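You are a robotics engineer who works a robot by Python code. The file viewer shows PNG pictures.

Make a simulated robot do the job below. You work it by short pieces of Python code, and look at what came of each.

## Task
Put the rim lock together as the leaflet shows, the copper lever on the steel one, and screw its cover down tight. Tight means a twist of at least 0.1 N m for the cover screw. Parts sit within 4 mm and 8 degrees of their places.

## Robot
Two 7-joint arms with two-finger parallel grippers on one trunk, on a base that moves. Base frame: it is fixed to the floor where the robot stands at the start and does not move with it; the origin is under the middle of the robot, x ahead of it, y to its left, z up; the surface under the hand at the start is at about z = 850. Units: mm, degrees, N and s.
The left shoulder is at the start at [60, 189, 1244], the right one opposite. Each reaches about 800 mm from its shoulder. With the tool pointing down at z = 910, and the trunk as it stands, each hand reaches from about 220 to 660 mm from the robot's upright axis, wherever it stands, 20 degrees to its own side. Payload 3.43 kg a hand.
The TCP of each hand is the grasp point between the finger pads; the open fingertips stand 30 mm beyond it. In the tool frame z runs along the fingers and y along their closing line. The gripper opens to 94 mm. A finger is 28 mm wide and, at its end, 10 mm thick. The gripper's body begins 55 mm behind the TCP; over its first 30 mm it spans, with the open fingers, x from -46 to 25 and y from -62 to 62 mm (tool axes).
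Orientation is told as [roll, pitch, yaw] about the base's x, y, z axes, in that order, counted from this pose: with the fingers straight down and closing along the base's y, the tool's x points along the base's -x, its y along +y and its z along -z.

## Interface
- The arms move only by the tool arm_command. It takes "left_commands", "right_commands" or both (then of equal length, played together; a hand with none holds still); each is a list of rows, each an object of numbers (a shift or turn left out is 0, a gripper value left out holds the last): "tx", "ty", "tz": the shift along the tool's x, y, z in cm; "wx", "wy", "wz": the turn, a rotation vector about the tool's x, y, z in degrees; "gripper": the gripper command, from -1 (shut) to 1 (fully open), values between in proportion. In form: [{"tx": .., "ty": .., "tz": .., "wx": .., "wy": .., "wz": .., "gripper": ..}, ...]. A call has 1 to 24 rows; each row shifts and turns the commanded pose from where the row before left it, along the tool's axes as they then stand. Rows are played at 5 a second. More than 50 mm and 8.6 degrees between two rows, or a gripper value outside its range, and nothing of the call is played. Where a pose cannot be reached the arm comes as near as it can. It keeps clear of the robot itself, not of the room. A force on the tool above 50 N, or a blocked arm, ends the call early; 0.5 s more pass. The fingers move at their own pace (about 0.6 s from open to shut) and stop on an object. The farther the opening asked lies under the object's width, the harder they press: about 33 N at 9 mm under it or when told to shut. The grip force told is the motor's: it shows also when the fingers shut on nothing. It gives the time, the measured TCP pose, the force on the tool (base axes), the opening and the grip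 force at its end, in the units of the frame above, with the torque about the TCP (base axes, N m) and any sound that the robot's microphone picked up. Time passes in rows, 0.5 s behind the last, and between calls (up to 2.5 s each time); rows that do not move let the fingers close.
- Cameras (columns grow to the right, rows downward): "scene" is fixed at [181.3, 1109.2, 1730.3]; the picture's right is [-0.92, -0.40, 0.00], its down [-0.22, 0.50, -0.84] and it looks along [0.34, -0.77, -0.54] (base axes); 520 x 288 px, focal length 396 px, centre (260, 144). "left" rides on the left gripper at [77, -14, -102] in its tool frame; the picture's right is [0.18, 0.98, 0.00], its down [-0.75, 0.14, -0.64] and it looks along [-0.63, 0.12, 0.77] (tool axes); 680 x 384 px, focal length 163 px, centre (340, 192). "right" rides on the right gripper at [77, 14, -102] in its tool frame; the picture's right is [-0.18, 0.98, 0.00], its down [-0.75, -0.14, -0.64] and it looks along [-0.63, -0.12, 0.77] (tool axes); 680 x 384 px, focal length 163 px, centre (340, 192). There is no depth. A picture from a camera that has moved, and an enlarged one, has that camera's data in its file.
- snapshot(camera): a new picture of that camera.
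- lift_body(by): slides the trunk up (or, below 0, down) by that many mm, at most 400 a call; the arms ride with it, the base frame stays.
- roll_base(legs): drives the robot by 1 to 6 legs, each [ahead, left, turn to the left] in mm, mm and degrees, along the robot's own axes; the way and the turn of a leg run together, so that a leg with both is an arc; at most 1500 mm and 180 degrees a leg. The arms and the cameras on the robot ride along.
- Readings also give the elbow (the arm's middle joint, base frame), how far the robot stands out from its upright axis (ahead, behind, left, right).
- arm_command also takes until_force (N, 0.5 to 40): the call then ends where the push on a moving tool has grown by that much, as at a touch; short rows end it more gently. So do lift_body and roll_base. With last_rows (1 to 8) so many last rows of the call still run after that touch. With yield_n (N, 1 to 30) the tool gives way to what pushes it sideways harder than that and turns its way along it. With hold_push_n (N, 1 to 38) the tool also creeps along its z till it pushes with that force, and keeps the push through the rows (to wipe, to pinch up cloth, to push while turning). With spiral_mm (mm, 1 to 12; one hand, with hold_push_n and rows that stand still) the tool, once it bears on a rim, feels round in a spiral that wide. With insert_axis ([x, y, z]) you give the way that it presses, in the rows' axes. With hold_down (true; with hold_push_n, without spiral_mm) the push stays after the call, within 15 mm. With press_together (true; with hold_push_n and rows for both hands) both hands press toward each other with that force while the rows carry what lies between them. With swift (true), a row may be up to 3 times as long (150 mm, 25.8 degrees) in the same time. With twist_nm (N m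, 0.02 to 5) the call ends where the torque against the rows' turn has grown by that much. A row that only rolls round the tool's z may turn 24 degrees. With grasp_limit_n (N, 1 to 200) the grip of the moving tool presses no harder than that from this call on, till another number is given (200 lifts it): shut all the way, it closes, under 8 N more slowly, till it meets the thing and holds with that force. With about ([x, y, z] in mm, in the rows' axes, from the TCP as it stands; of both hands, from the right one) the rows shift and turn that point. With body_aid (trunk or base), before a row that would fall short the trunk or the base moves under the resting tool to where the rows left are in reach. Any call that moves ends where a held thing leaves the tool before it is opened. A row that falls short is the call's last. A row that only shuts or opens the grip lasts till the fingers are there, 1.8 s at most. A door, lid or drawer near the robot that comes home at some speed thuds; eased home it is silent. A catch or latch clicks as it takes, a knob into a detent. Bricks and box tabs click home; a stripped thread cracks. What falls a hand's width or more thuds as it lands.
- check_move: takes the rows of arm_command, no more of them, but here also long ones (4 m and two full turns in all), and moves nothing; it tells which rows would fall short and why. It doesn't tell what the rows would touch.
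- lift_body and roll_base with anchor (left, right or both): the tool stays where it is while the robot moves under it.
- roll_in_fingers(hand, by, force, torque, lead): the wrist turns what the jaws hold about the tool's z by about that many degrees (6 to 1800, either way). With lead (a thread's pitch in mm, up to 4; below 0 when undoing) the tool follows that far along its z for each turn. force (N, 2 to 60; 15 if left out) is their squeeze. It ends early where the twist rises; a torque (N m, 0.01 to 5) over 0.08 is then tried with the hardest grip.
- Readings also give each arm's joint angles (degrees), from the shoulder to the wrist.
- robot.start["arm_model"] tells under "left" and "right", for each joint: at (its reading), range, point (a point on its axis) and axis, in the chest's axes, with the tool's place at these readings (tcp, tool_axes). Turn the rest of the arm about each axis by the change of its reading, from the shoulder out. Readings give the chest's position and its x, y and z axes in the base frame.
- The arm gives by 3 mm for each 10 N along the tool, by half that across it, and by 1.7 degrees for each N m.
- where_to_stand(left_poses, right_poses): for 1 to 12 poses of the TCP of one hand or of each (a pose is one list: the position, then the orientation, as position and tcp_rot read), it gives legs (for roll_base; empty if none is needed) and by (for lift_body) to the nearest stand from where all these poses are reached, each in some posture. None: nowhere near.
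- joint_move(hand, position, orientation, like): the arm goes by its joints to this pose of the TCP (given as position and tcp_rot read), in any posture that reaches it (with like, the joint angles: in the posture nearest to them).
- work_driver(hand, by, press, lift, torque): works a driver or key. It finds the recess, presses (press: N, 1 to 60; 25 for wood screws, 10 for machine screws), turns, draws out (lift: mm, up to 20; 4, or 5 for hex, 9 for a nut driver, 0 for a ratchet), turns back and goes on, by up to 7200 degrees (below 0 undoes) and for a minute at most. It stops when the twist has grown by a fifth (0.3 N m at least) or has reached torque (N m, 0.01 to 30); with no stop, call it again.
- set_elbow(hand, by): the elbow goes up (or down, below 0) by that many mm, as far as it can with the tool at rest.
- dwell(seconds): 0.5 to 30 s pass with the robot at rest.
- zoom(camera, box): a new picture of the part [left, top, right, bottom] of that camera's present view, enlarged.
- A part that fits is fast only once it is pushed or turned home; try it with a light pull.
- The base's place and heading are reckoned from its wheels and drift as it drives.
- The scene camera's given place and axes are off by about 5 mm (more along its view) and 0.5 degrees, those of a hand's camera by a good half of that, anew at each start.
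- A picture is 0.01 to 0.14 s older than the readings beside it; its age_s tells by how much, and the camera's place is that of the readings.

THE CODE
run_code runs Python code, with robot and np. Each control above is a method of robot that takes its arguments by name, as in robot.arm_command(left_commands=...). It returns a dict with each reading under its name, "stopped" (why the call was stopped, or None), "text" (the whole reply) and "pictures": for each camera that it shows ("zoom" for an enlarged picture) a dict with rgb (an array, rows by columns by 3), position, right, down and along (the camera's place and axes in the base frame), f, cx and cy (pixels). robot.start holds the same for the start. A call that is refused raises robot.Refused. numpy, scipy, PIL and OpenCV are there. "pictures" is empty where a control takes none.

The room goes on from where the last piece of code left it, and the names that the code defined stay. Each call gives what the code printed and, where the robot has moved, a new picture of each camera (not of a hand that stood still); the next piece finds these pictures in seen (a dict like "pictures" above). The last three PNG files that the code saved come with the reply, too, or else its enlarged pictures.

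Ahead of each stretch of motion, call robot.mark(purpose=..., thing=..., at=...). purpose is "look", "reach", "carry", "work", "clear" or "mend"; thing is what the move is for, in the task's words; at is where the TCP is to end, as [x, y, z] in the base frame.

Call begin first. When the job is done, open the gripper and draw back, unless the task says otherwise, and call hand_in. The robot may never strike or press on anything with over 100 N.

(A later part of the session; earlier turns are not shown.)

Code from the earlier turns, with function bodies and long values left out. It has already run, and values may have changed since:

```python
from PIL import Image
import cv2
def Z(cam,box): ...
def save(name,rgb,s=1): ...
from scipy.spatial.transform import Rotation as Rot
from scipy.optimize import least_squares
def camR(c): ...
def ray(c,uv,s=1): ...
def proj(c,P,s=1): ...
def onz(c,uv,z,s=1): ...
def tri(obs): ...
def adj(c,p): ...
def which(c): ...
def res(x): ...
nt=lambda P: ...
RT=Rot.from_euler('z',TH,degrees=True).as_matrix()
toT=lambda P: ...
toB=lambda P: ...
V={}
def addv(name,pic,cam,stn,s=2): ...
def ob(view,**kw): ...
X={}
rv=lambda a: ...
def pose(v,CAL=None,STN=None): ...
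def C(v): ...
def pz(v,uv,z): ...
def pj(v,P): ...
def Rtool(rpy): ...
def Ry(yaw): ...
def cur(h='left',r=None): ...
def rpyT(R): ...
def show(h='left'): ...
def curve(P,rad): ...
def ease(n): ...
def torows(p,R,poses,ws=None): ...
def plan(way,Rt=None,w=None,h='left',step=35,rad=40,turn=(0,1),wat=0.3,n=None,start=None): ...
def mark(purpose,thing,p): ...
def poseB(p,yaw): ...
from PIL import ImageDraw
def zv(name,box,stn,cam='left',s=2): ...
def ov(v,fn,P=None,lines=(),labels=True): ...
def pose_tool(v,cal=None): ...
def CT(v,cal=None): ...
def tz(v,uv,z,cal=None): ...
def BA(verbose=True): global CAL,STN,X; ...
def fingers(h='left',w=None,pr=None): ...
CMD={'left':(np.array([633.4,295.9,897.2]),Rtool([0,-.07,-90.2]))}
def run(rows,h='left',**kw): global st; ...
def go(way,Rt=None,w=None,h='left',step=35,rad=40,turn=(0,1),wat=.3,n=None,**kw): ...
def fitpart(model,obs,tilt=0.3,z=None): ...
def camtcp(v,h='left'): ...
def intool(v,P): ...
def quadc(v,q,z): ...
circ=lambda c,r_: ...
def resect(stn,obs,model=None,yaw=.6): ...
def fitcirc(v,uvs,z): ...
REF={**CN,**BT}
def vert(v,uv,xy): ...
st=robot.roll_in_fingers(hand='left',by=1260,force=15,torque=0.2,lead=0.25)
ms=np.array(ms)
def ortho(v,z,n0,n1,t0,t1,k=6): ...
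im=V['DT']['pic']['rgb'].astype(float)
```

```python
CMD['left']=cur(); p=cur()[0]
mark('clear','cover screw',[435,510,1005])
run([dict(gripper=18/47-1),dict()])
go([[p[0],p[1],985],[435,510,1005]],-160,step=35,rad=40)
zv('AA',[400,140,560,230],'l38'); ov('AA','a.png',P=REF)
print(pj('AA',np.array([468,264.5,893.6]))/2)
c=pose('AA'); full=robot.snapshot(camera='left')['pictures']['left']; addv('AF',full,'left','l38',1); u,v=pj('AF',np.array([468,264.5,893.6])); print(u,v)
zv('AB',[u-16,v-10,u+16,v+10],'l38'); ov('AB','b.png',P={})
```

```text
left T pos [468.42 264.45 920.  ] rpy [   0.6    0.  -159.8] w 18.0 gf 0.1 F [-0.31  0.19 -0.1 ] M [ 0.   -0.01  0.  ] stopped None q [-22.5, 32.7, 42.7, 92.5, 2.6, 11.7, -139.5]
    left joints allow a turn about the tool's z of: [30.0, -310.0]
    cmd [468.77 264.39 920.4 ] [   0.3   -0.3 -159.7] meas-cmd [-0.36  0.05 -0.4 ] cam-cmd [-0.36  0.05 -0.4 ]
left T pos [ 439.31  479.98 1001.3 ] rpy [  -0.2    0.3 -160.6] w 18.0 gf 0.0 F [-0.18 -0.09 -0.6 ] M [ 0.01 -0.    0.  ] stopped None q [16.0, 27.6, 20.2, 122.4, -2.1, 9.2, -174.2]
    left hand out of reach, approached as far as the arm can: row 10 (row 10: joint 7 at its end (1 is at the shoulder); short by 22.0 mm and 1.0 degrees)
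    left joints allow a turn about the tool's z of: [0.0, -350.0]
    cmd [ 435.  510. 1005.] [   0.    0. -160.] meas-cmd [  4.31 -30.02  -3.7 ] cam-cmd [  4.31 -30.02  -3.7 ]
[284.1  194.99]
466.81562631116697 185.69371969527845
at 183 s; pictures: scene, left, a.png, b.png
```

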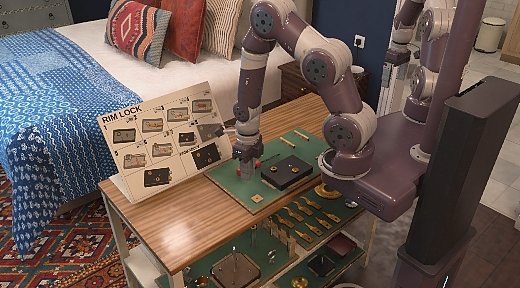

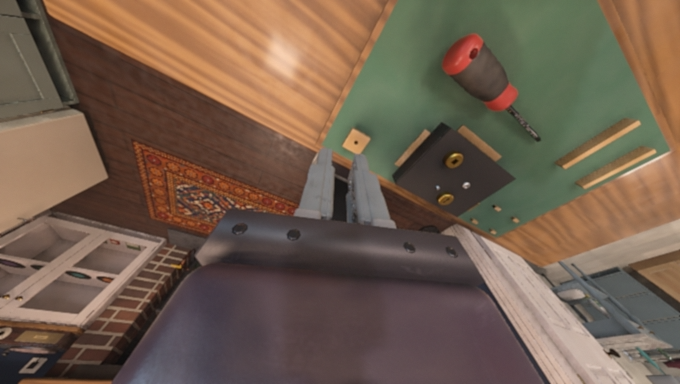

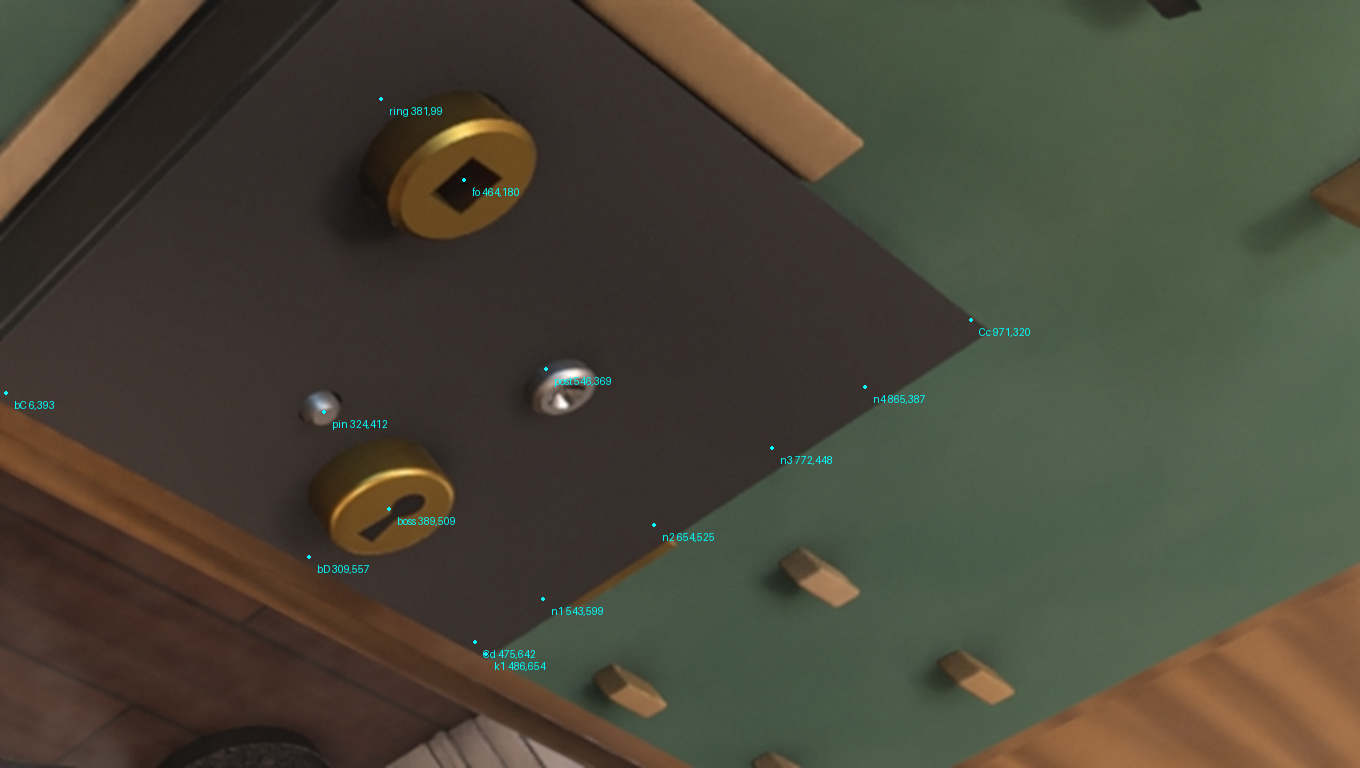

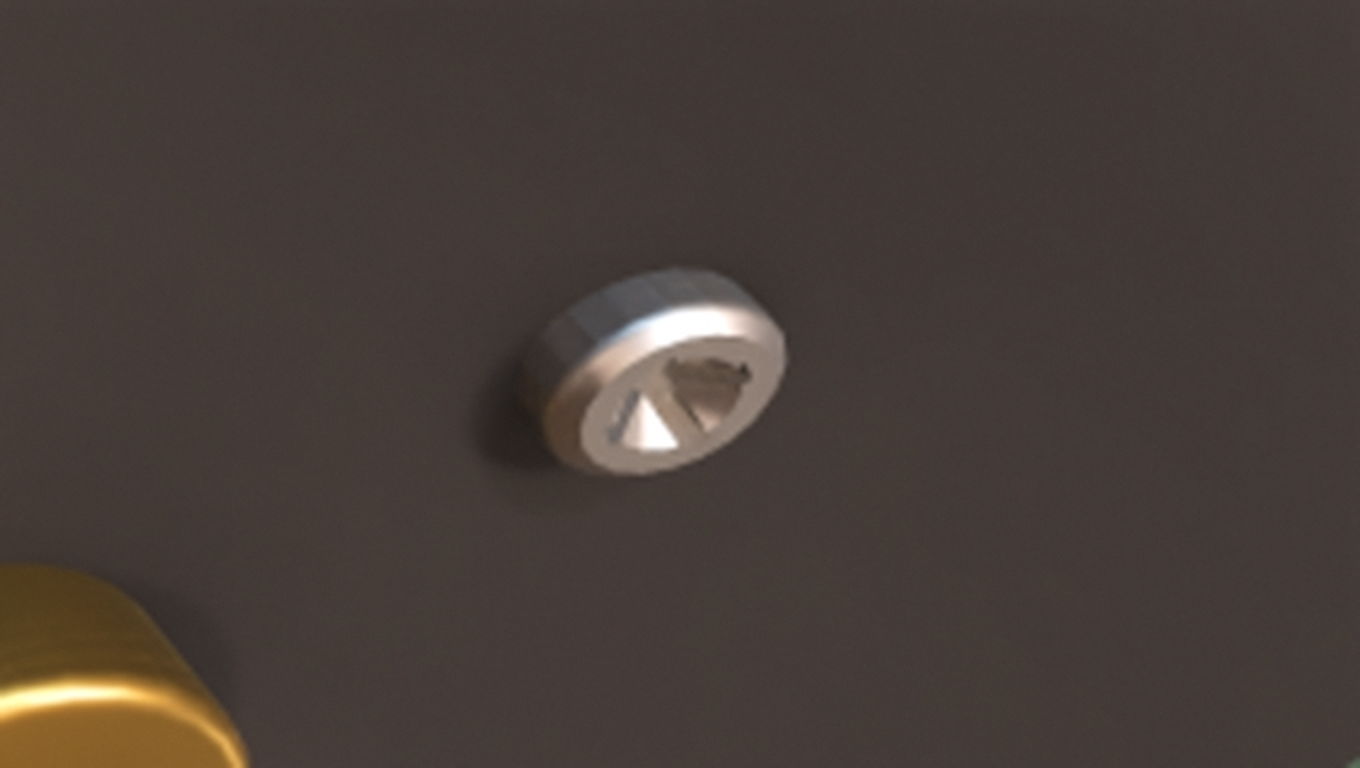

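```python
resect('l38',[('AA','fo',(468,185)),('AA','pin',(324,413)),('AA','boss',(390,513)),('AA','k1',(487,658))],REF)
SH=pz('AB',(679,402),893.7); print('screw',SH)
A=np.array([pz('AB',q_,893.7) for q_ in [(742,367),(617,434),(666,364),(694,440)]]); print(np.degrees(np.arctan2(*(A[0]-A[1])[1::-1])),np.degrees(np.arctan2(*(A[2]-A[3])[1::-1]))-90)
ortho('AB',893.7,458,478,254,274,35).save('a.png')
im=np.array(ortho('Z5',893.7,458,478,254,274,35)).astype(float); save('b.png',np.clip((im/255)**.55*290,0,255))
tl=np.radians(3.3); dx=np.array([0,-np.cos(tl),-np.sin(tl)]); dzv=np.array([0,np.sin(tl),-np.cos(tl)])
RP=np.c_[dx,np.cross(dzv,dx),dzv]; GP=np.array([568.5,375,877.8])-18*dzv
def RW(phi): 
    z_=np.array([np.cos(np.radians(phi)),np.sin(np.radians(phi)),0]); x_=np.array([0,0,-1.]); return np.c_[x_,np.cross(z_,x_),z_]
TIP=np.array([157.5,0,18])
wp=lambda phi,h: (SH+[0,0,h]-RW(phi)@TIP,RW(phi))
CMD['right']=cur('right'); print(CMD['right'][0],GP,wp(75,10)[0])
poses=[(GP+[0,0,90],RP),(GP,RP),(GP+[0,0,70],RP),wp(75,40),wp(75,-3),wp(60,-3),wp(45,-3),wp(30,-3),wp(15,-3),wp(0,-3)]
print(robot.check_move(right_commands=torows(*CMD['right'],poses))['text'])
```

```text
resect [-0.29  0.54 -0.53  0.01  0.01  0.17] res [-0.52 -0.65  0.75  1.11  0.14 -0.23 -0.36 -0.15]
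screw [467.75 264.79 893.7 ]
-14.00573641084234 -21.55734938718244
[ 413.56 -224.61 1110.8 ] [568.5  373.96 895.77] [ 463.09  247.41 1061.2 ]
right hand would fall short: row 4, 5, 6, 7, 8, 9, 10 (row 4: joint 6 at its end (1 is at the shoulder); short by 61.0 mm and 26.0 degrees; the last pose is in reach with the trunk moved by -150.0 mm; with body_aid the robot looks for a place from which the rows are in reach)
at 183 s; pictures: scene, a.png, b.png
```

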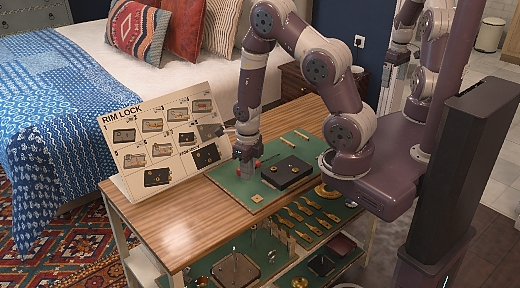

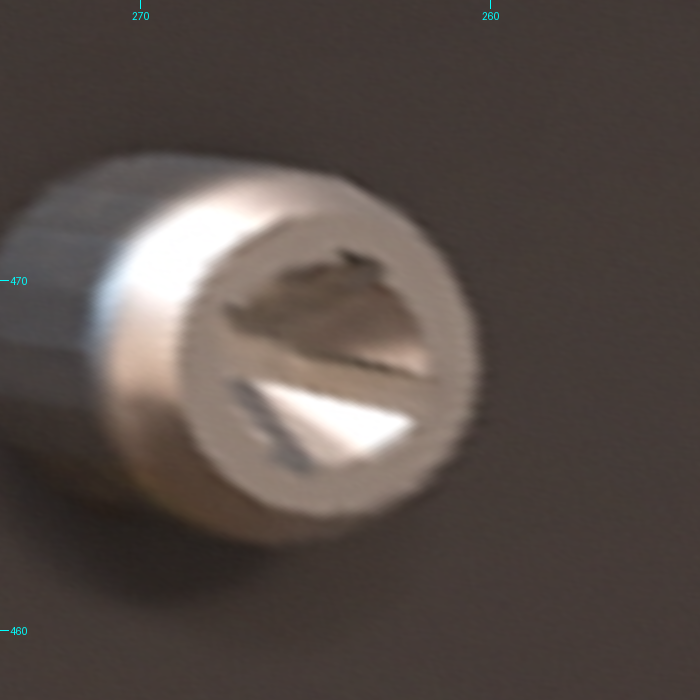

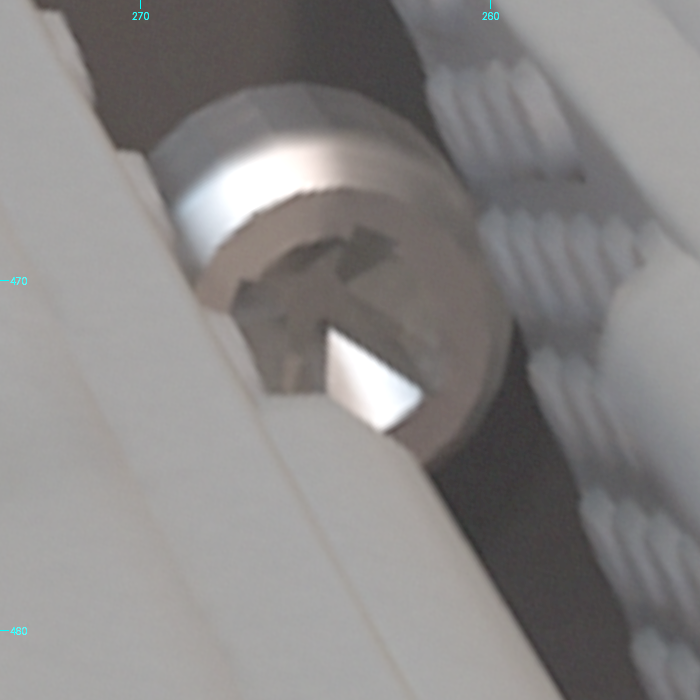

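```python
AM=robot.start['arm_model']; print(st['chest axes'],st['chest position'])
CH=toT(st['chest position']); CR=RT.T@Rot.from_euler('z',-25.65,degrees=True).as_matrix()
def fk(h,q,all_=False):
    m=AM[h]; R=np.eye(3); t=np.zeros(3); P=[]
    for i in range(7):
        a=np.array(m['axis'][i]); p=np.array(m['point'][i]); P.append(CH+CR@(R@p+t))
        Q=rv(a/np.linalg.norm(a)*(q[i]-m['at'][i])); t=t+R@(p-Q@p); R=R@Q
    p=CH+CR@(R@np.array(m['tcp'])+t); Rt=CR@R@np.array(m['tool_axes']).T
    return (p,Rt,np.array(P)) if all_ else (p,Rt)
for h in('left','right'): a=fk(h,st[h+'_joint angles']); print(a[0],rpyT(a[1]),cur(h)[0],rpyT(cur(h)[1]))
def ik(h,p,R,q0):
    rg=np.array(AM[h]['range']); q0=np.clip(q0,rg[:,0]+1,rg[:,1]-1)
    def f(q):
        a,B=fk(h,q); return np.r_[a-p,np.degrees(Rot.from_matrix(R.T@B).as_rotvec())*3,(q-q0)*.01]
    s=least_squares(f,q0,bounds=(rg[:,0],rg[:,1])); return s.x,np.abs(s.fun[:6]).max()
qp,e=ik('right',GP,RP,[-40,60,15,65,0,35,50]); print('pick',qp,e)
ql,e=ik('right',GP+[0,0,60],RP,qp); print('lift',ql,e)
q=np.array([-10,30,30,110,40,-90,0.])
for phi in (110,90,71,55,40,25,10):
    q,e=ik('right',*wp(phi,-3),q); print(phi,q,e,fk('right',q,True)[2][5])
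```

```text
[[0.9015, -0.4329, -0.0012], [0.4329, 0.9015, 0.0003], [0.0009, -0.0008, 1.0]] [173.7, 151.0, 1246.5]
[ 438.15  481.12 1003.21] [  -0.24    0.67 -160.61] [ 439.31  479.98 1001.3 ] [  -0.2    0.3 -160.6]
[ 410.1  -223.14 1112.64] [-0.11 -0.14 -0.35] [ 413.56 -224.61 1110.8 ] [ 0.   0.1 -0.3]
pick [-39.45  77.99   7.7   46.86   3.69  45.45 -53.44] 0.004699137488394934
lift [-39.45  68.38   8.33  53.53   3.56  47.76 -53.25] 0.0003951001049251261
110 [  -5.15   61.01   24.01   81.86 -104.8   -93.47   12.73] 0.00529835088031816 [ 544.06   55.26 1048.22]
90 [ -3.88  53.45  32.3   95.31 -86.47 -90.11  -0.98] 0.001342730384207258 [ 467.79   41.79 1048.21]
71 [ -7.73  49.38  39.63 105.24 -64.33 -96.29 -12.72] 0.0014967739188886785 [ 395.18   53.93 1048.21]
55 [ -17.88   48.47   44.47  110.74  -39.93 -108.58  -14.85] 0.002092929478958061 [ 339.86   82.11 1048.21]
40 [ -34.42   42.88   54.91  107.39   -6.54 -115.     -2.7 ] 0.003960066274538132 [ 296.95  121.42 1048.21]
25 [ -52.47   41.48   55.8   105.01   28.96 -109.69   10.65] 0.003291103934312543 [ 265.67  170.5  1048.21]
10 [-64.71  41.99  52.37 100.53  55.27 -98.55  12.24] 0.0017922111498791006 [ 248.15  226.02 1048.21]
at 183 s; pictures: none, as the robot has not moved
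```

```python
def jpath(h,qs,n): 
    out=[]
    for a,b in zip(qs[:-1],qs[1:]): out+=[fk(h,np.array(a)+(np.array(b)-np.array(a))*u) for u in np.linspace(0,1,n+1)[1:]]
    return out
qw,e=ik('right',*wp(71,30),[-8,49,39,105,-64,-96,-12])
poses=[(GP+[0,0,90],RP),(GP,RP),(GP+[0,0,60],RP)]+jpath('right',[ql,qw],10)+[wp(f,-3) for f in (71,60,50,40,30,20,10)]
print(robot.check_move(right_commands=torows(*CMD['right'],poses))['text'])
print([ (a+B@TIP).round() for a,B in poses[3:13]])
def grip(al,zt=24):
    a=np.radians(al); d=np.array([np.cos(a),0,np.sin(a)]); c=np.array([0,0,zt])-d*6*np.sin(a)
    Rp=RP@rv([0,al,0]); return d,c,Rp,np.array([568.5,375,877.8])-Rp@c
for al in (35,45):
    d,c,Rp,Gp=grip(al); print(al,Rp@d,Gp)
    q,e=ik('left',Gp,Rp,[15,45,30,95,-100,45,0]); print(q,e); q,e=ik('left',Gp,Rp,[15,45,30,95,100,45,0]); print(q,e)
    q=np.array([-40,30,30,100,100,-50,0.])
    for phi in (90,71,40,10,-19,-60):
        Rw=RW(phi)@rv([0,al,0]); q,e=ik('left',SH-Rw@(c+157.5*d),Rw,q); print(' ',phi,q,round(e,2),fk('left',q,True)[2][5])
```

```text
right hand would fall short: row 18, 19, 20 (row 18: the arm would meet the robot's body; short by 2.0 mm and 6.0 degrees; the last pose is in reach with the trunk moved by -150.0 mm; with body_aid the robot looks for a place from which the rows are in reach)
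[array([601., 187., 909.]), array([628., 162., 892.]), array([647., 145., 876.]), array([657., 139., 861.]), array([654., 142., 849.]), array([639., 156., 841.]), array([609., 178., 840.]), array([569., 206., 851.]), array([520., 237., 878.]), array([468., 265., 924.])]
35 [ 0.   -1.   -0.06] [568.5  384.18 898.02]
[12.8  54.57 34.17 68.37 49.59 42.28 34.46] 0.005844055527163485
[12.81 62.49 16.84 81.24 52.65 40.12 30.39] 0.005593921870126467
  90 [-45.33  47.41  18.58  81.32 144.53 -80.5  -22.57] 0.0 [ 467.78   77.15 1179.03]
  71 [-50.53  39.54  23.74  92.03 132.32 -70.14 -22.24] 0.0 [ 406.69   87.36 1179.03]
  40 [-55.8   25.66  34.82 108.87 103.33 -56.8  -12.78] 0.0 [ 324.03  144.16 1179.03]
  10 [-51.78  11.93  48.53 121.68  60.87 -55.97   2.2 ] 0.0 [ 282.97  232.2  1179.03]
  -19 [-27.93   6.25  54.87 129.65   8.34 -65.57   1.87] 0.01 [ 290.33  325.87 1179.04]
  -60 [  7.35  16.7   42.49 123.19 -65.53 -55.9   -2.61] 0.01 [ 373.92  427.28 1179.03]
45 [ 0.   -1.   -0.06] [568.5  386.73 895.48]
[16.84 61.78 29.17 66.52 54.09 51.87 27.94] 0.004896138188777155
[16.84 67.17 17.04 75.59 55.62 50.52 25.49] 0.00474899644626103
  90 [-42.96  40.39  19.74  87.11 146.96 -70.68 -24.74] 0.0 [ 467.78  102.8  1208.82]
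  71 [-47.33  33.32  24.13  96.39 134.86 -61.04 -26.34] 0.0 [ 415.05  111.61 1208.82]
  40 [-51.03  19.71  34.66 110.6  105.85 -47.28 -20.78] 0.0 [ 343.68  160.64 1208.82]
  10 [-46.01   3.21  50.13 119.35  63.19 -41.26  -9.35] 0.0 [ 308.22  236.64 1208.82]
  -19 [-26.63  -3.24  54.58 126.4    8.33 -42.69  -0.5 ] 0.01 [ 314.58  317.52 1208.82]
  -60 [  1.56  12.44  38.29 124.87 -65.34 -42.96   5.72] 0.01 [ 386.75  405.07 1208.82]
at 183 s; pictures: scene
```

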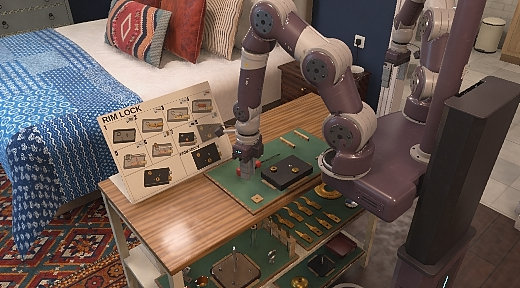

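```python
mark('reach','screwdriver',GP)
rows=plan([GP+[0,-5,125],GP+[0,0,42]],RP,54,h='right',step=45,rad=70,turn=(0,.85),start=CMD['right']); print(len(rows),robot.check_move(right_commands=rows)['text'])
run(rows,'right')
zv('BA1',[230,0,450,230],'r3','right'); zv('BA2',[215,133,302,188],'S','scene'); zv('BA3',[420,10,570,150],'l38')
AX=[[[569.2,218,868],[568.5,375,877.8],[568.5,420,880.4]]]
ov('BA1','a.png',P={**REF,'tip':X['tip']},lines=AX); ov('BA2','b.png',P={},lines=fingers('right')+AX); ov('BA3','c.png',P={},lines=fingers('right')+AX)
```

```text
18 every row is in reach
right T pos [567.59 371.94 939.5 ] rpy [-0.1 -3.1 89.9] w 54.2 gf 0.0 F [ 0.22 -0.23 -0.3 ] M [ 0.01 -0.    0.  ] stopped None q [-39.7, 68.9, 10.4, 52.5, 3.2, 46.0, -52.8]
    right joints allow a turn about the tool's z of: [220.0, -120.0]
    cmd [568.5  373.96 937.77] [ 0.  -3.3 90. ] meas-cmd [-0.91 -2.02  1.73] cam-cmd [-0.91 -2.02  1.73]
at 188 s; pictures: scene, right, a.png, b.png, c.png
```

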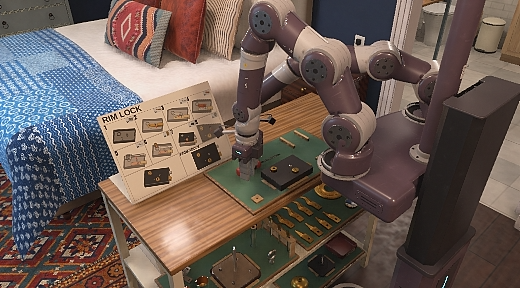

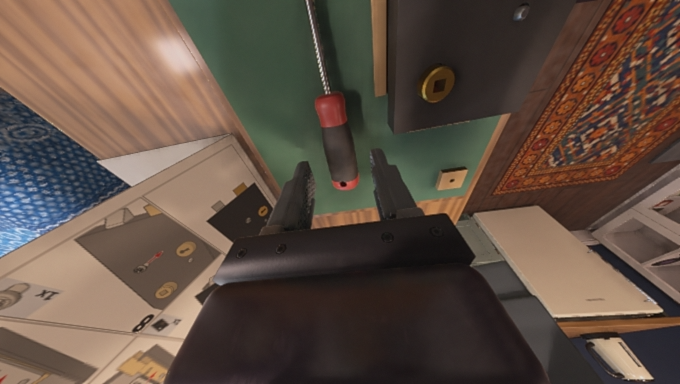

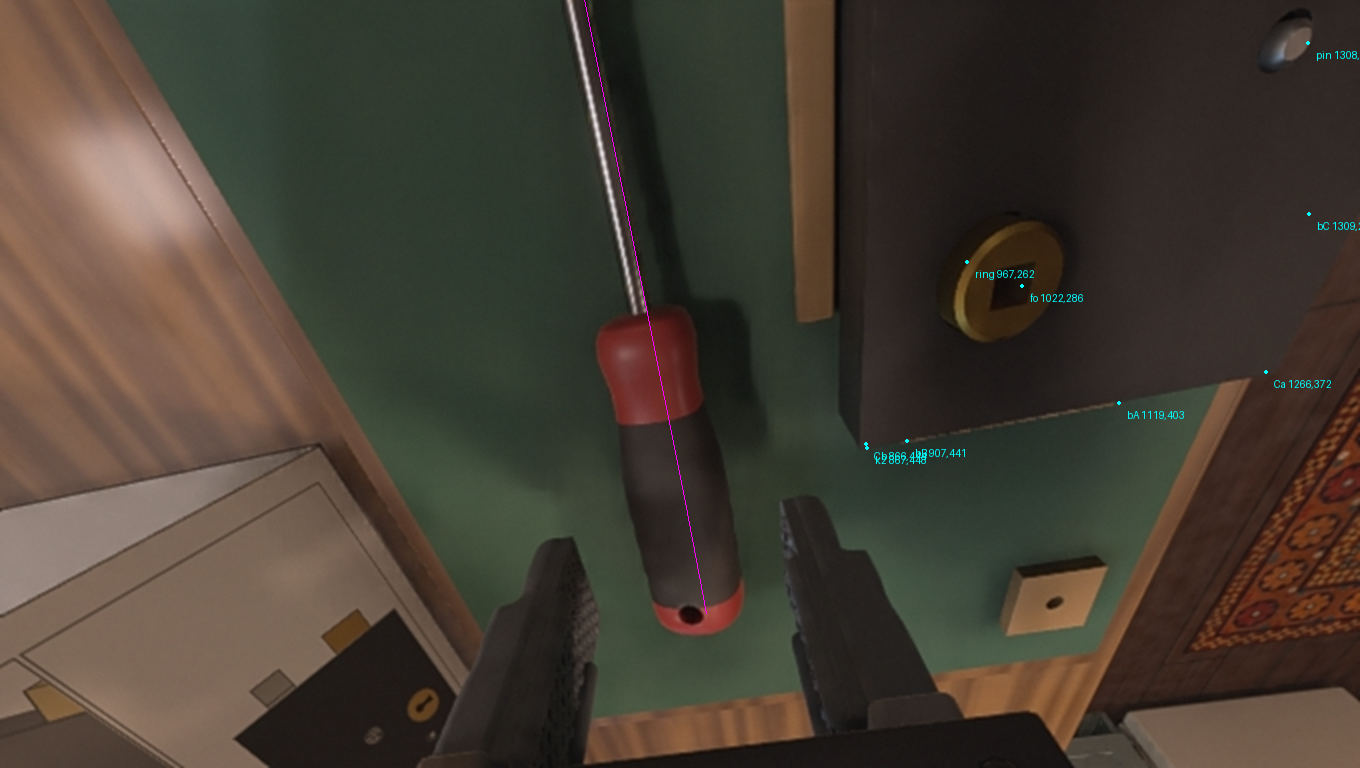

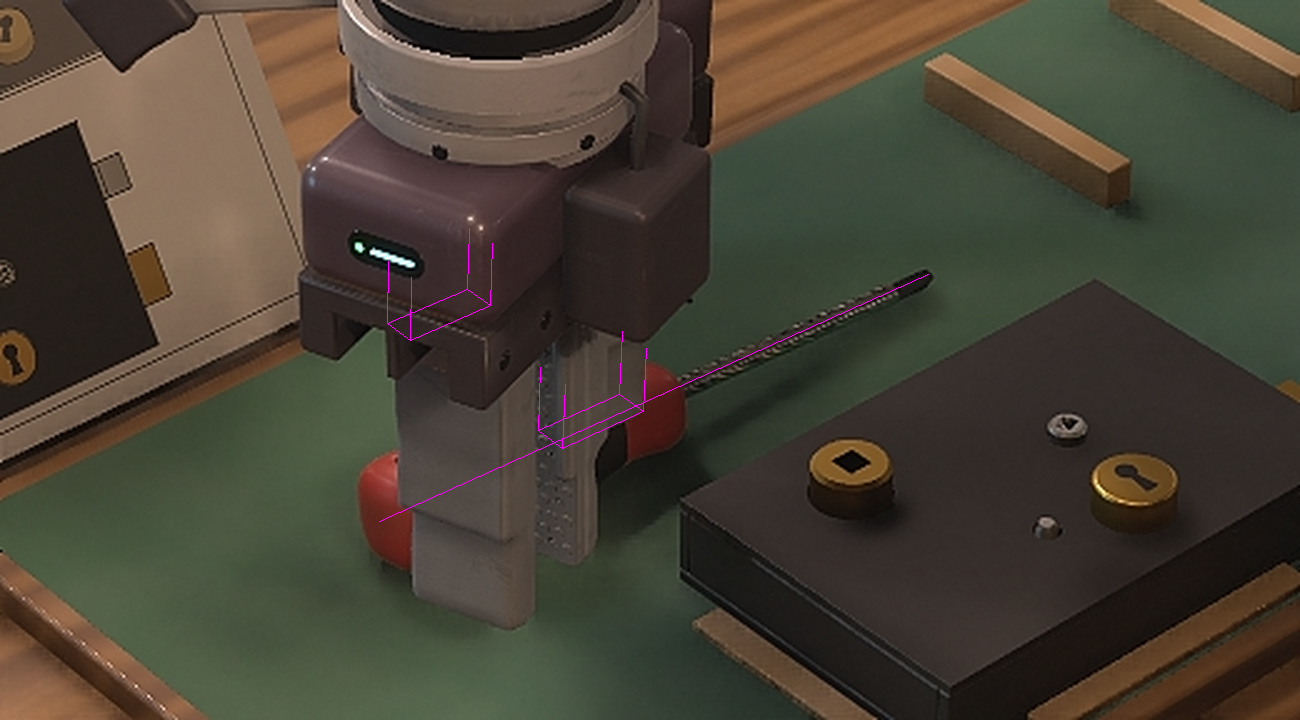

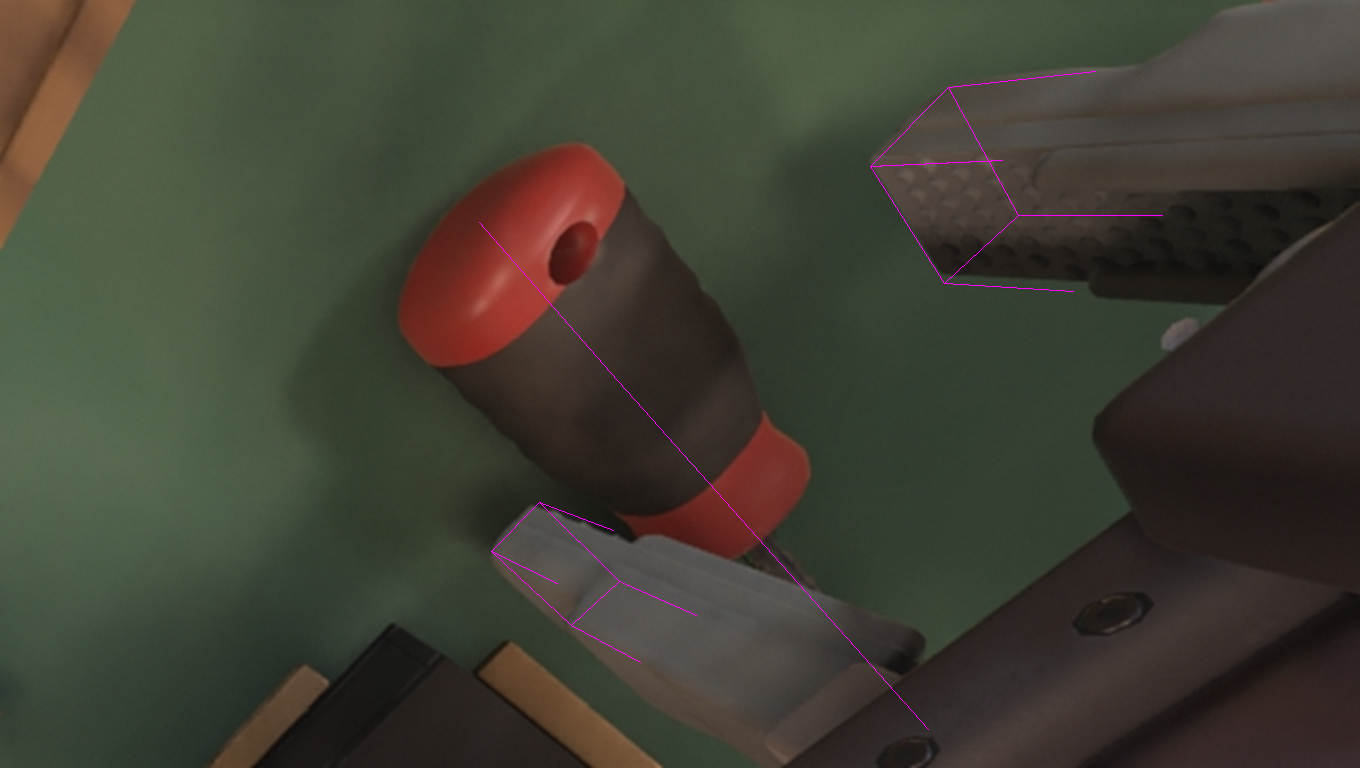

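```python
CMD['right']=(cur('right')[0]*.8+CMD['right'][0]*.2,CMD['right'][1])
GP=np.array([569.6,374.5,895.8])
mark('reach','screwdriver',GP)
go([GP+[0,0,25],GP],h='right',step=12,rad=10)
run([dict(gripper=-1),dict()],'right')
zv('BB1',[230,0,450,230],'r4','right'); zv('BB2',[420,10,570,150],'l38')
ov('BB1','a.png',P={},lines=AX); ov('BB2','b.png',P={},lines=AX)
from scipy.spatial.transform import Slerp
def swing(n,tip0,tip1,bump=28):
    J=[RP]+[B for a,B in jpath('right',[ql,qw],40)]; J[-1]=RW(71)
    rr=Rot.from_matrix(J); s=np.r_[0,np.cumsum((rr[:-1].inv()*rr[1:]).magnitude())]; sl=Slerp(s/s[-1],rr); print('angle',np.degrees(s[-1]))
    out=[]
    for u in np.clip(ease(n),0,1):
        B=sl(u).as_matrix(); tp=tip0+(tip1-tip0)*u+np.array([45,-25,bump])*np.sin(np.pi*u); out.append((tp-B@TIP,B))
    return out
lift=[(GP+[0,0,z_],RP) for z_ in (8,26,48)]
SW=swing(21,GP+[0,0,62]+RP@TIP,SH+[0,0,30])
rows=torows(*CMD['right'],lift+SW); q=qp
for (a,B),r_ in zip(lift+SW,rows):
    q,e=ik('right',a,B,q); print(a.round(),(a+B@TIP).round(),q.round(),round(e,1),round(np.linalg.norm([r_[k] for k in('tx','ty','tz')])*10),round(np.linalg.norm([r_[k] for k in('wx','wy','wz')]),1))
print(robot.check_move(right_commands=rows)['text'])
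```

```text
right T pos [570.16 376.8  894.8 ] rpy [ 0.  -3.1 89.9] w 54.2 gf 0.1 F [ 0.95  0.56 -0.4 ] M [ 0.01 -0.03  0.  ] stopped None q [-39.8, 77.4, 8.9, 46.0, 3.3, 45.7, -52.7]
    right joints allow a turn about the tool's z of: [220.0, -120.0]
    cmd [569.6 374.5 895.8] [ 0.  -3.3 90. ] meas-cmd [ 0.56  2.3  -1.  ] cam-cmd [ 0.56  2.3  -1.  ]
right T pos [568.64 376.97 894.3 ] rpy [-0.2 -3.4 89.9] w 32.7 gf 33.3 F [0.36 0.17 0.2 ] M [0.03 0.   0.02] stopped None q [-39.8, 77.0, 9.2, 46.5, 3.4, 45.1, -52.9]
    right joints allow a turn about the tool's z of: [220.0, -120.0]
    cmd [569.6 374.5 895.8] [ 0.  -3.3 90. ] meas-cmd [-0.96  2.47 -1.5 ] cam-cmd [-0.96  2.47 -1.5 ]
angle 107.55165439447921
[570. 374. 904.] [570. 218. 877.] [-39.  77.   8.  47.   4.  46. -53.] 0.0 8 0.0
[570. 374. 922.] [570. 218. 895.] [-39.  74.   8.  50.   4.  47. -53.] 0.0 18 0.0
[570. 374. 944.] [570. 218. 917.] [-39.  70.   8.  52.   4.  47. -53.] 0.0 22 0.0
[571. 374. 959.] [570. 218. 932.] [-40.  67.   9.  55.   2.  46. -52.] 0.0 16 1.5
[574. 373. 963.] [571. 217. 935.] [-40.  64.  11.  58.  -0.  41. -49.] 0.0 5 3.5
[576. 371. 970.] [573. 215. 938.] [-41.  59.  14.  63.  -5.  34. -43.] 0.0 8 5.4
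[577. 368. 979.] [575. 214. 942.] [-41.  54.  18.  68. -12.  25. -35.] 0.0 10 5.8
[574. 365. 990.] [576. 213. 946.] [-42.  47.  24.  71. -23.  17. -24.] 0.0 12 5.8
[ 569.  361. 1003.] [576. 212. 949.] [-42.  37.  39.  68. -36.  11. -12.] 0.0 14 5.8
[ 562.  356. 1017.] [575. 212. 952.] [-41.  24.  58.  61. -43.   7.  -5.] 0.0 16 5.8
[ 554.  350. 1031.] [573. 212. 954.] [-40.  13.  72.  56. -45.   1.  -4.] 0.0 17 5.8
[ 546.  343. 1044.] [570. 214. 955.] [-38.   5.  80.  57. -44.  -6.  -5.] 0.0 17 5.8
[ 538.  334. 1056.] [566. 215. 955.] [-35.  -0.  82.  61. -44. -14.  -5.] 0.0 17 5.8
[ 530.  326. 1067.] [561. 218. 955.] [-32.  -4.  84.  66. -47. -22.  -3.] 0.0 16 5.8
[ 522.  317. 1076.] [554. 221. 954.] [-29.  -6.  85.  70. -50. -30.  -1.] 0.0 15 5.8
[ 514.  308. 1083.] [546. 225. 952.] [-26.  -8.  86.  72. -52. -38.   1.] 0.0 14 5.8
[ 506.  298. 1089.] [537. 230. 949.] [-23.  -9.  87.  74. -55. -46.   3.] 0.0 13 5.8
[ 498.  289. 1092.] [527. 235. 946.] [-20.  -8.  88.  75. -57. -53.   4.] 0.0 12 5.8
[ 491.  280. 1093.] [515. 240. 942.] [-17.  -7.  90.  75. -59. -60.   6.] 0.0 12 5.8
[ 483.  271. 1093.] [504. 246. 938.] [-14.  -5.  92.  74. -60. -67.   7.] 0.0 12 5.8
[ 475.  263. 1090.] [491. 253. 933.] [-11.  -2.  93.  73. -62. -74.   8.] 0.0 12 5.8
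[ 468.  255. 1086.] [479. 259. 928.] [ -9.   1.  95.  71. -63. -80.   9.] 0.0 11 5.4
[ 464.  250. 1083.] [471. 263. 925.] [ -8.   4.  95.  70. -64. -84.   9.] 0.0 7 3.5
[ 462.  248. 1081.] [468. 265. 924.] [ -8.   6.  95.  69. -64. -86.   9.] 0.0 3 1.5
every row is in reach
at 190 s; pictures: scene, right, a.png, b.png
```

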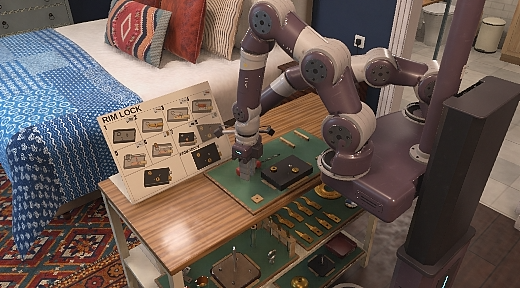

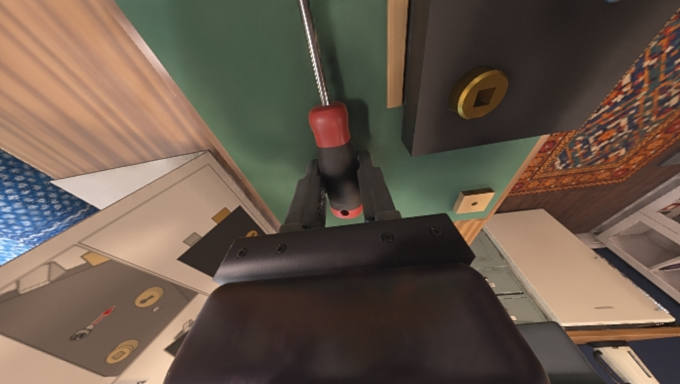

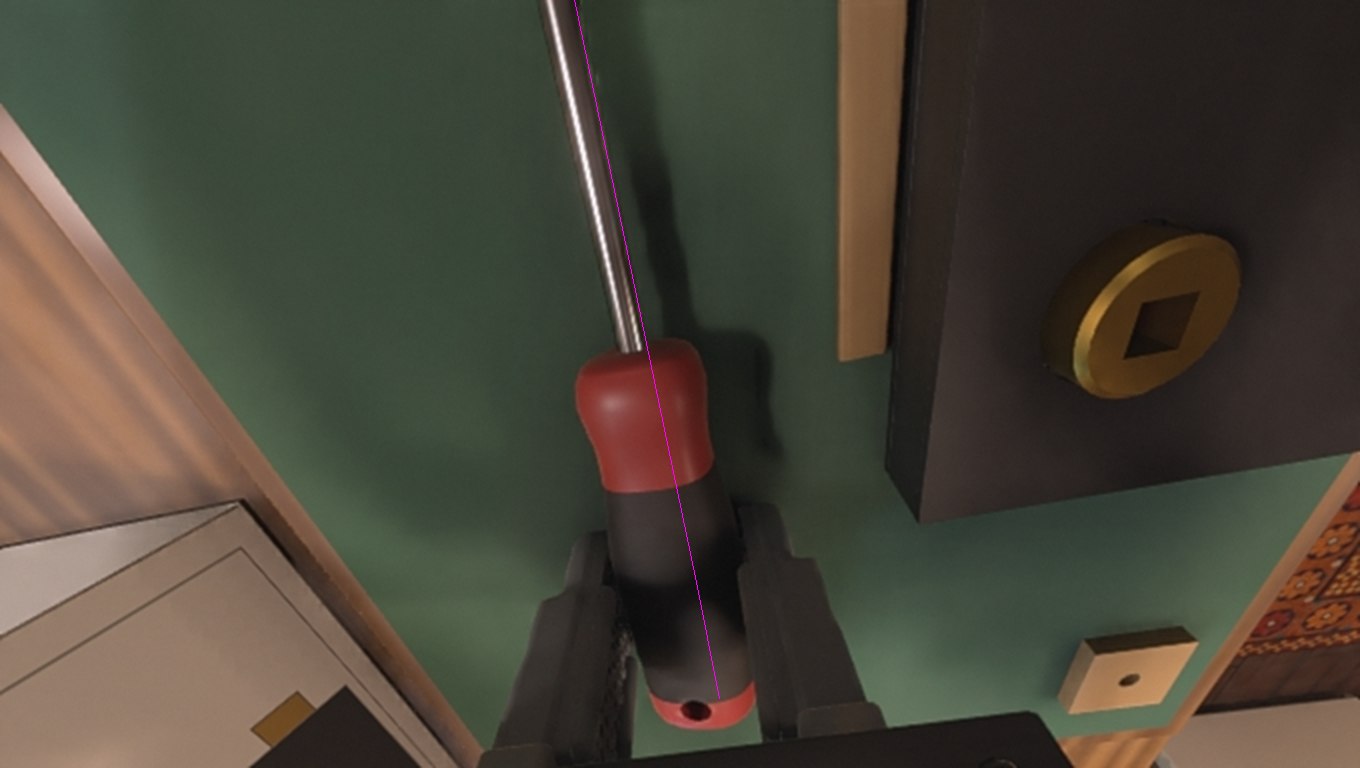

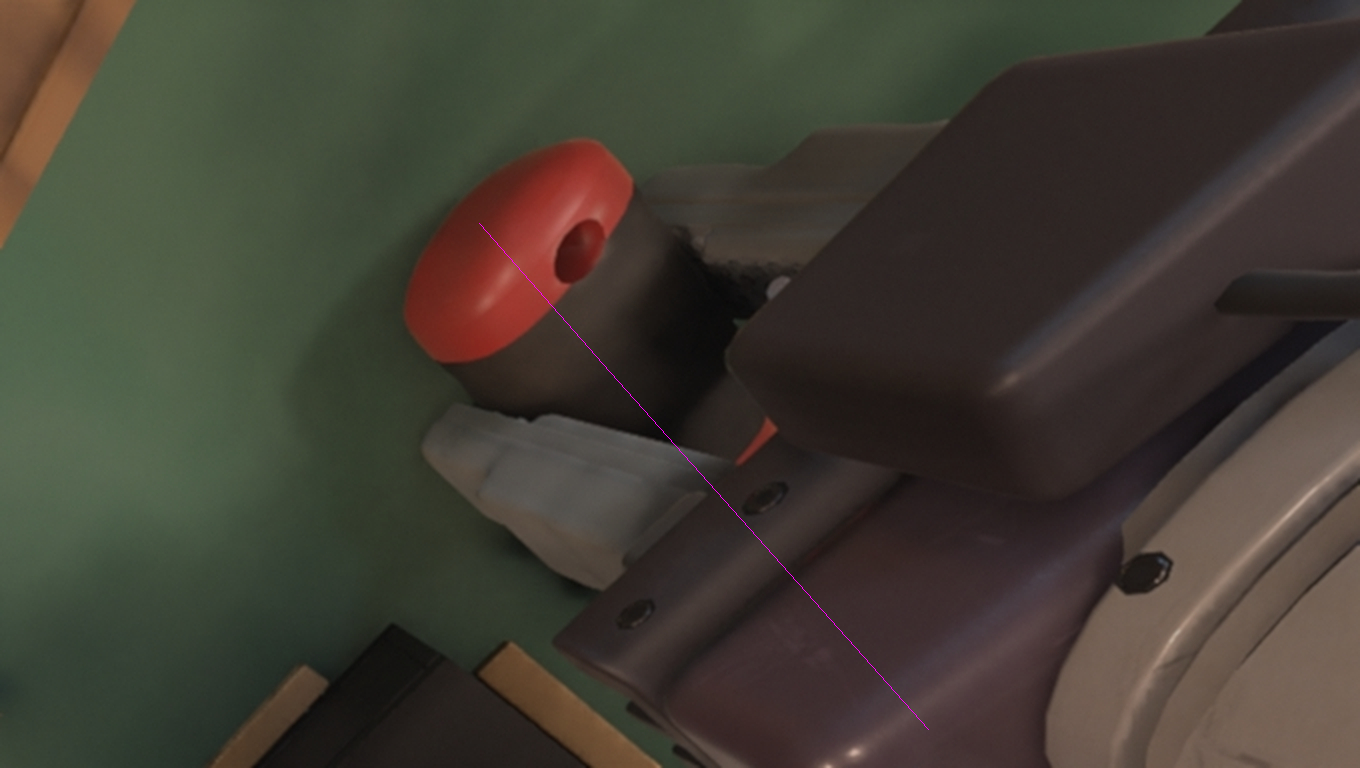

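```python
mark('carry','screwdriver',wp(71,-3)[0])
run(rows,'right')
zv('BC1',[430,140,680,280],'l38'); zv('BC2',[250,105,340,185],'S','scene'); zv('BC3',[230,0,450,230],'r5','right')
AV=[[SH,SH+[0,0,130]]]
ov('BC1','a.png',P={},lines=AV); ov('BC2','b.png',P={},lines=AV); ov('BC3','c.png',P={})
```

```text
right T pos [ 460.97  249.54 1080.  ] rpy [-126.4  -89.9 -162.6] w 32.4 gf 33.1 F [-0.05 -0.13 -1.8 ] M [0.02 0.01 0.02] stopped None q [-8.4, 9.6, 89.9, 73.7, -63.0, -87.0, 5.9]
    right joints allow a turn about the tool's z of: [180.0, -180.0]
code68:2: UserWarning: Gimbal lock detected. Setting third angle to zero since it is not possible to uniquely determine all angles.
  run(rows,'right')
    cmd [ 461.89  247.77 1081.2 ] [ 71. -90.   0.] meas-cmd [-0.92  1.76 -1.2 ] cam-cmd [-0.92  1.76 -1.2 ]
at 196 s; pictures: scene, right, a.png, b.png, c.png
```

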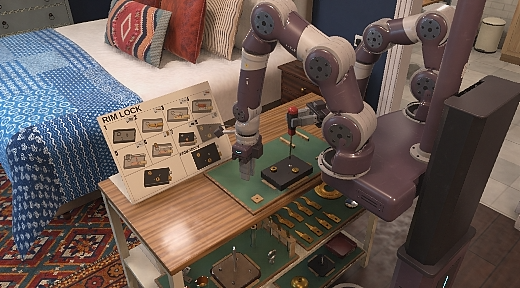

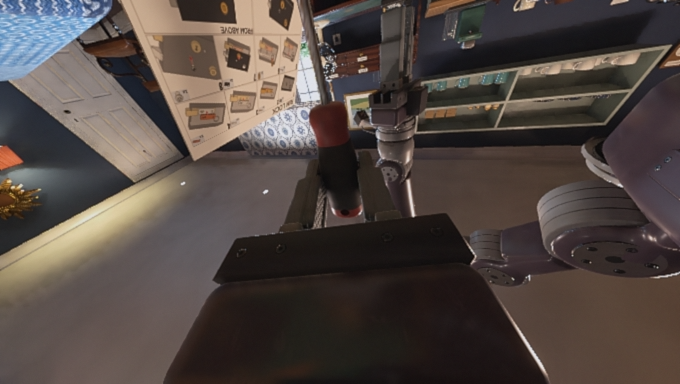

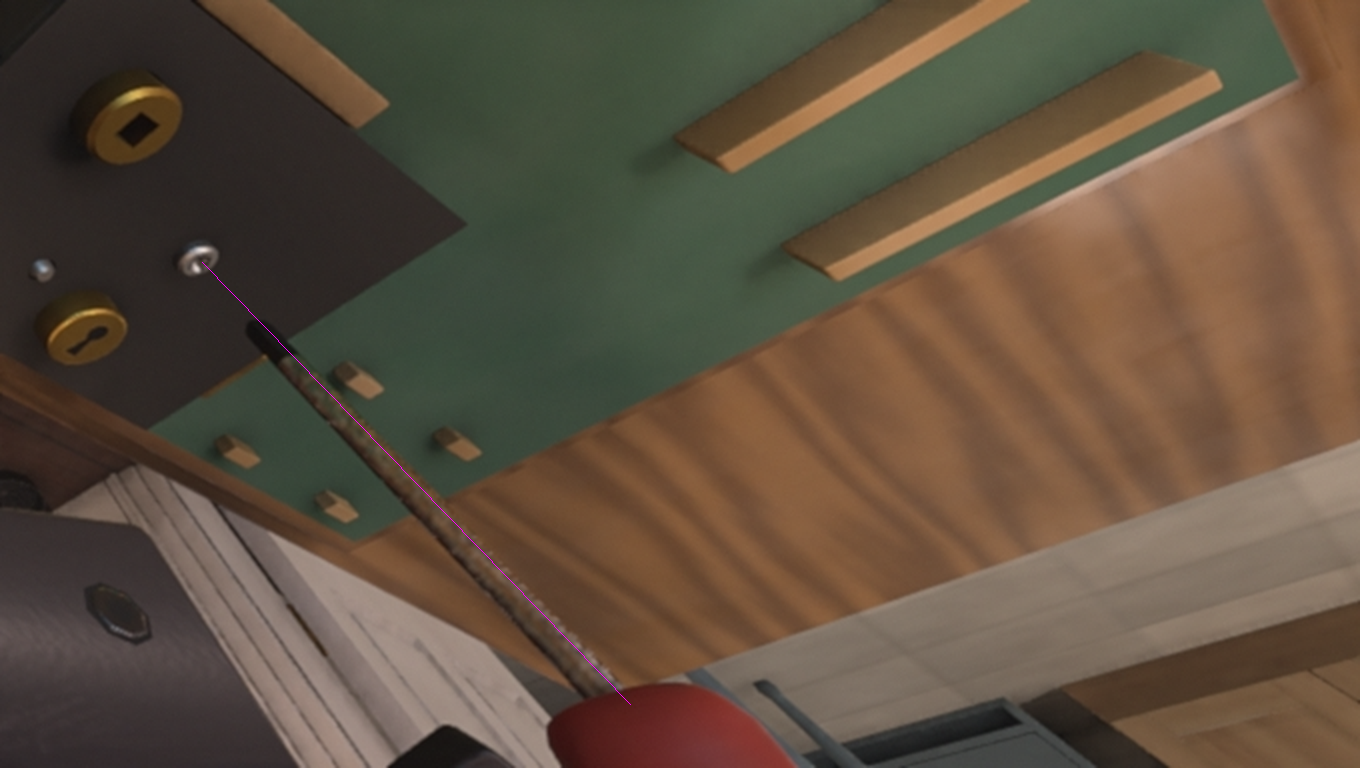

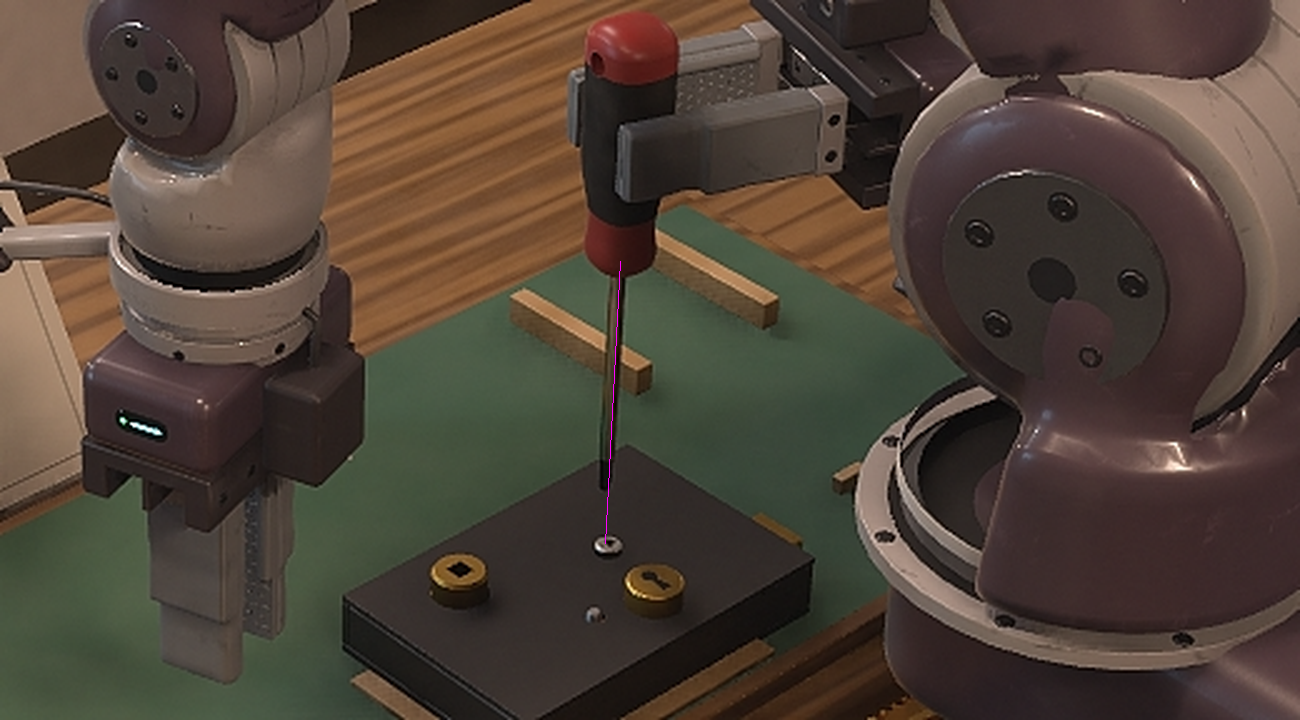

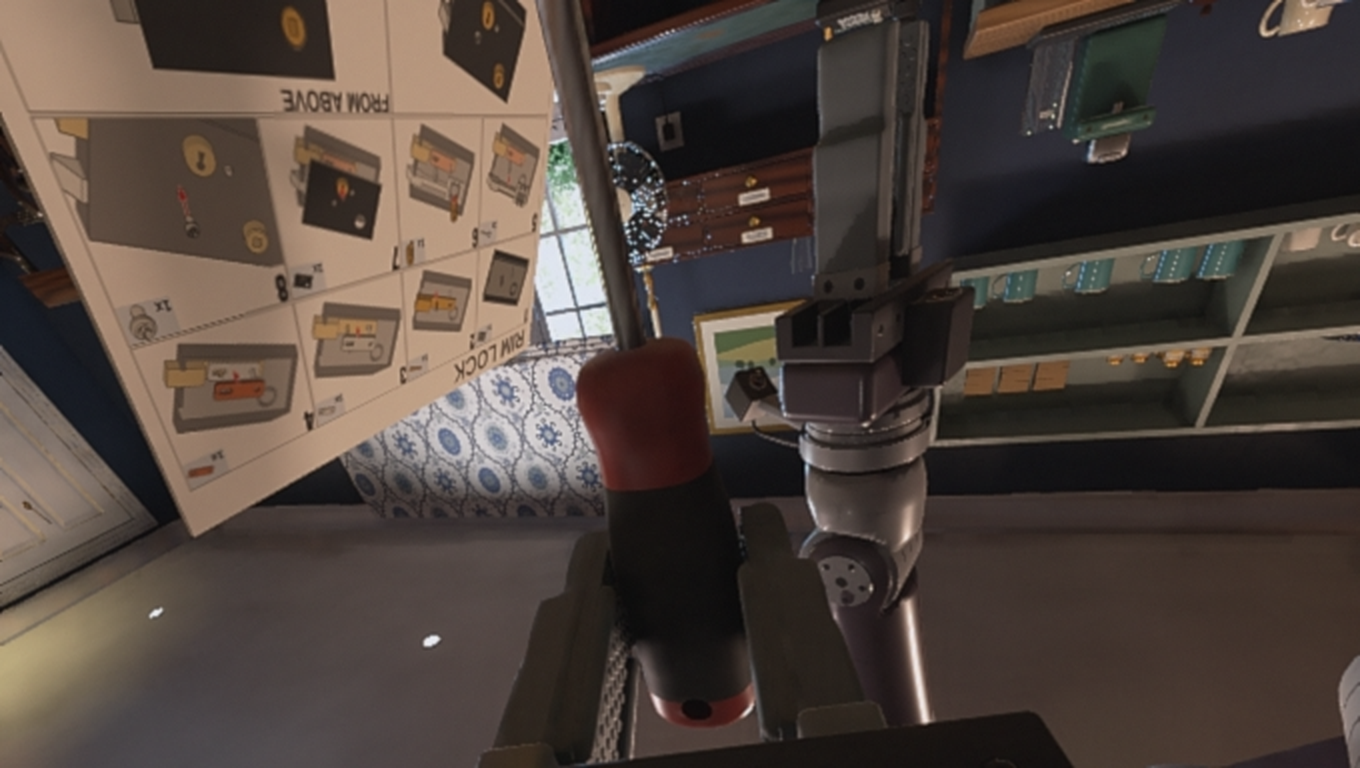

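```python
import warnings; warnings.filterwarnings('ignore')
def bright(v,fn,g=.55): 
    im=V[v]['pic']['rgb'].astype(float); save(fn,np.clip((im/255)**g*270,0,255),V[v]['s'])
def tipviews():
    zv('TL',[452,177,500,207],'l38'); zv('TS',[278,153,304,173],'S','scene'); bright('TL','a.png'); bright('TS','b.png')
tipviews()
```

```text
at 196 s; pictures: a.png, b.png
```

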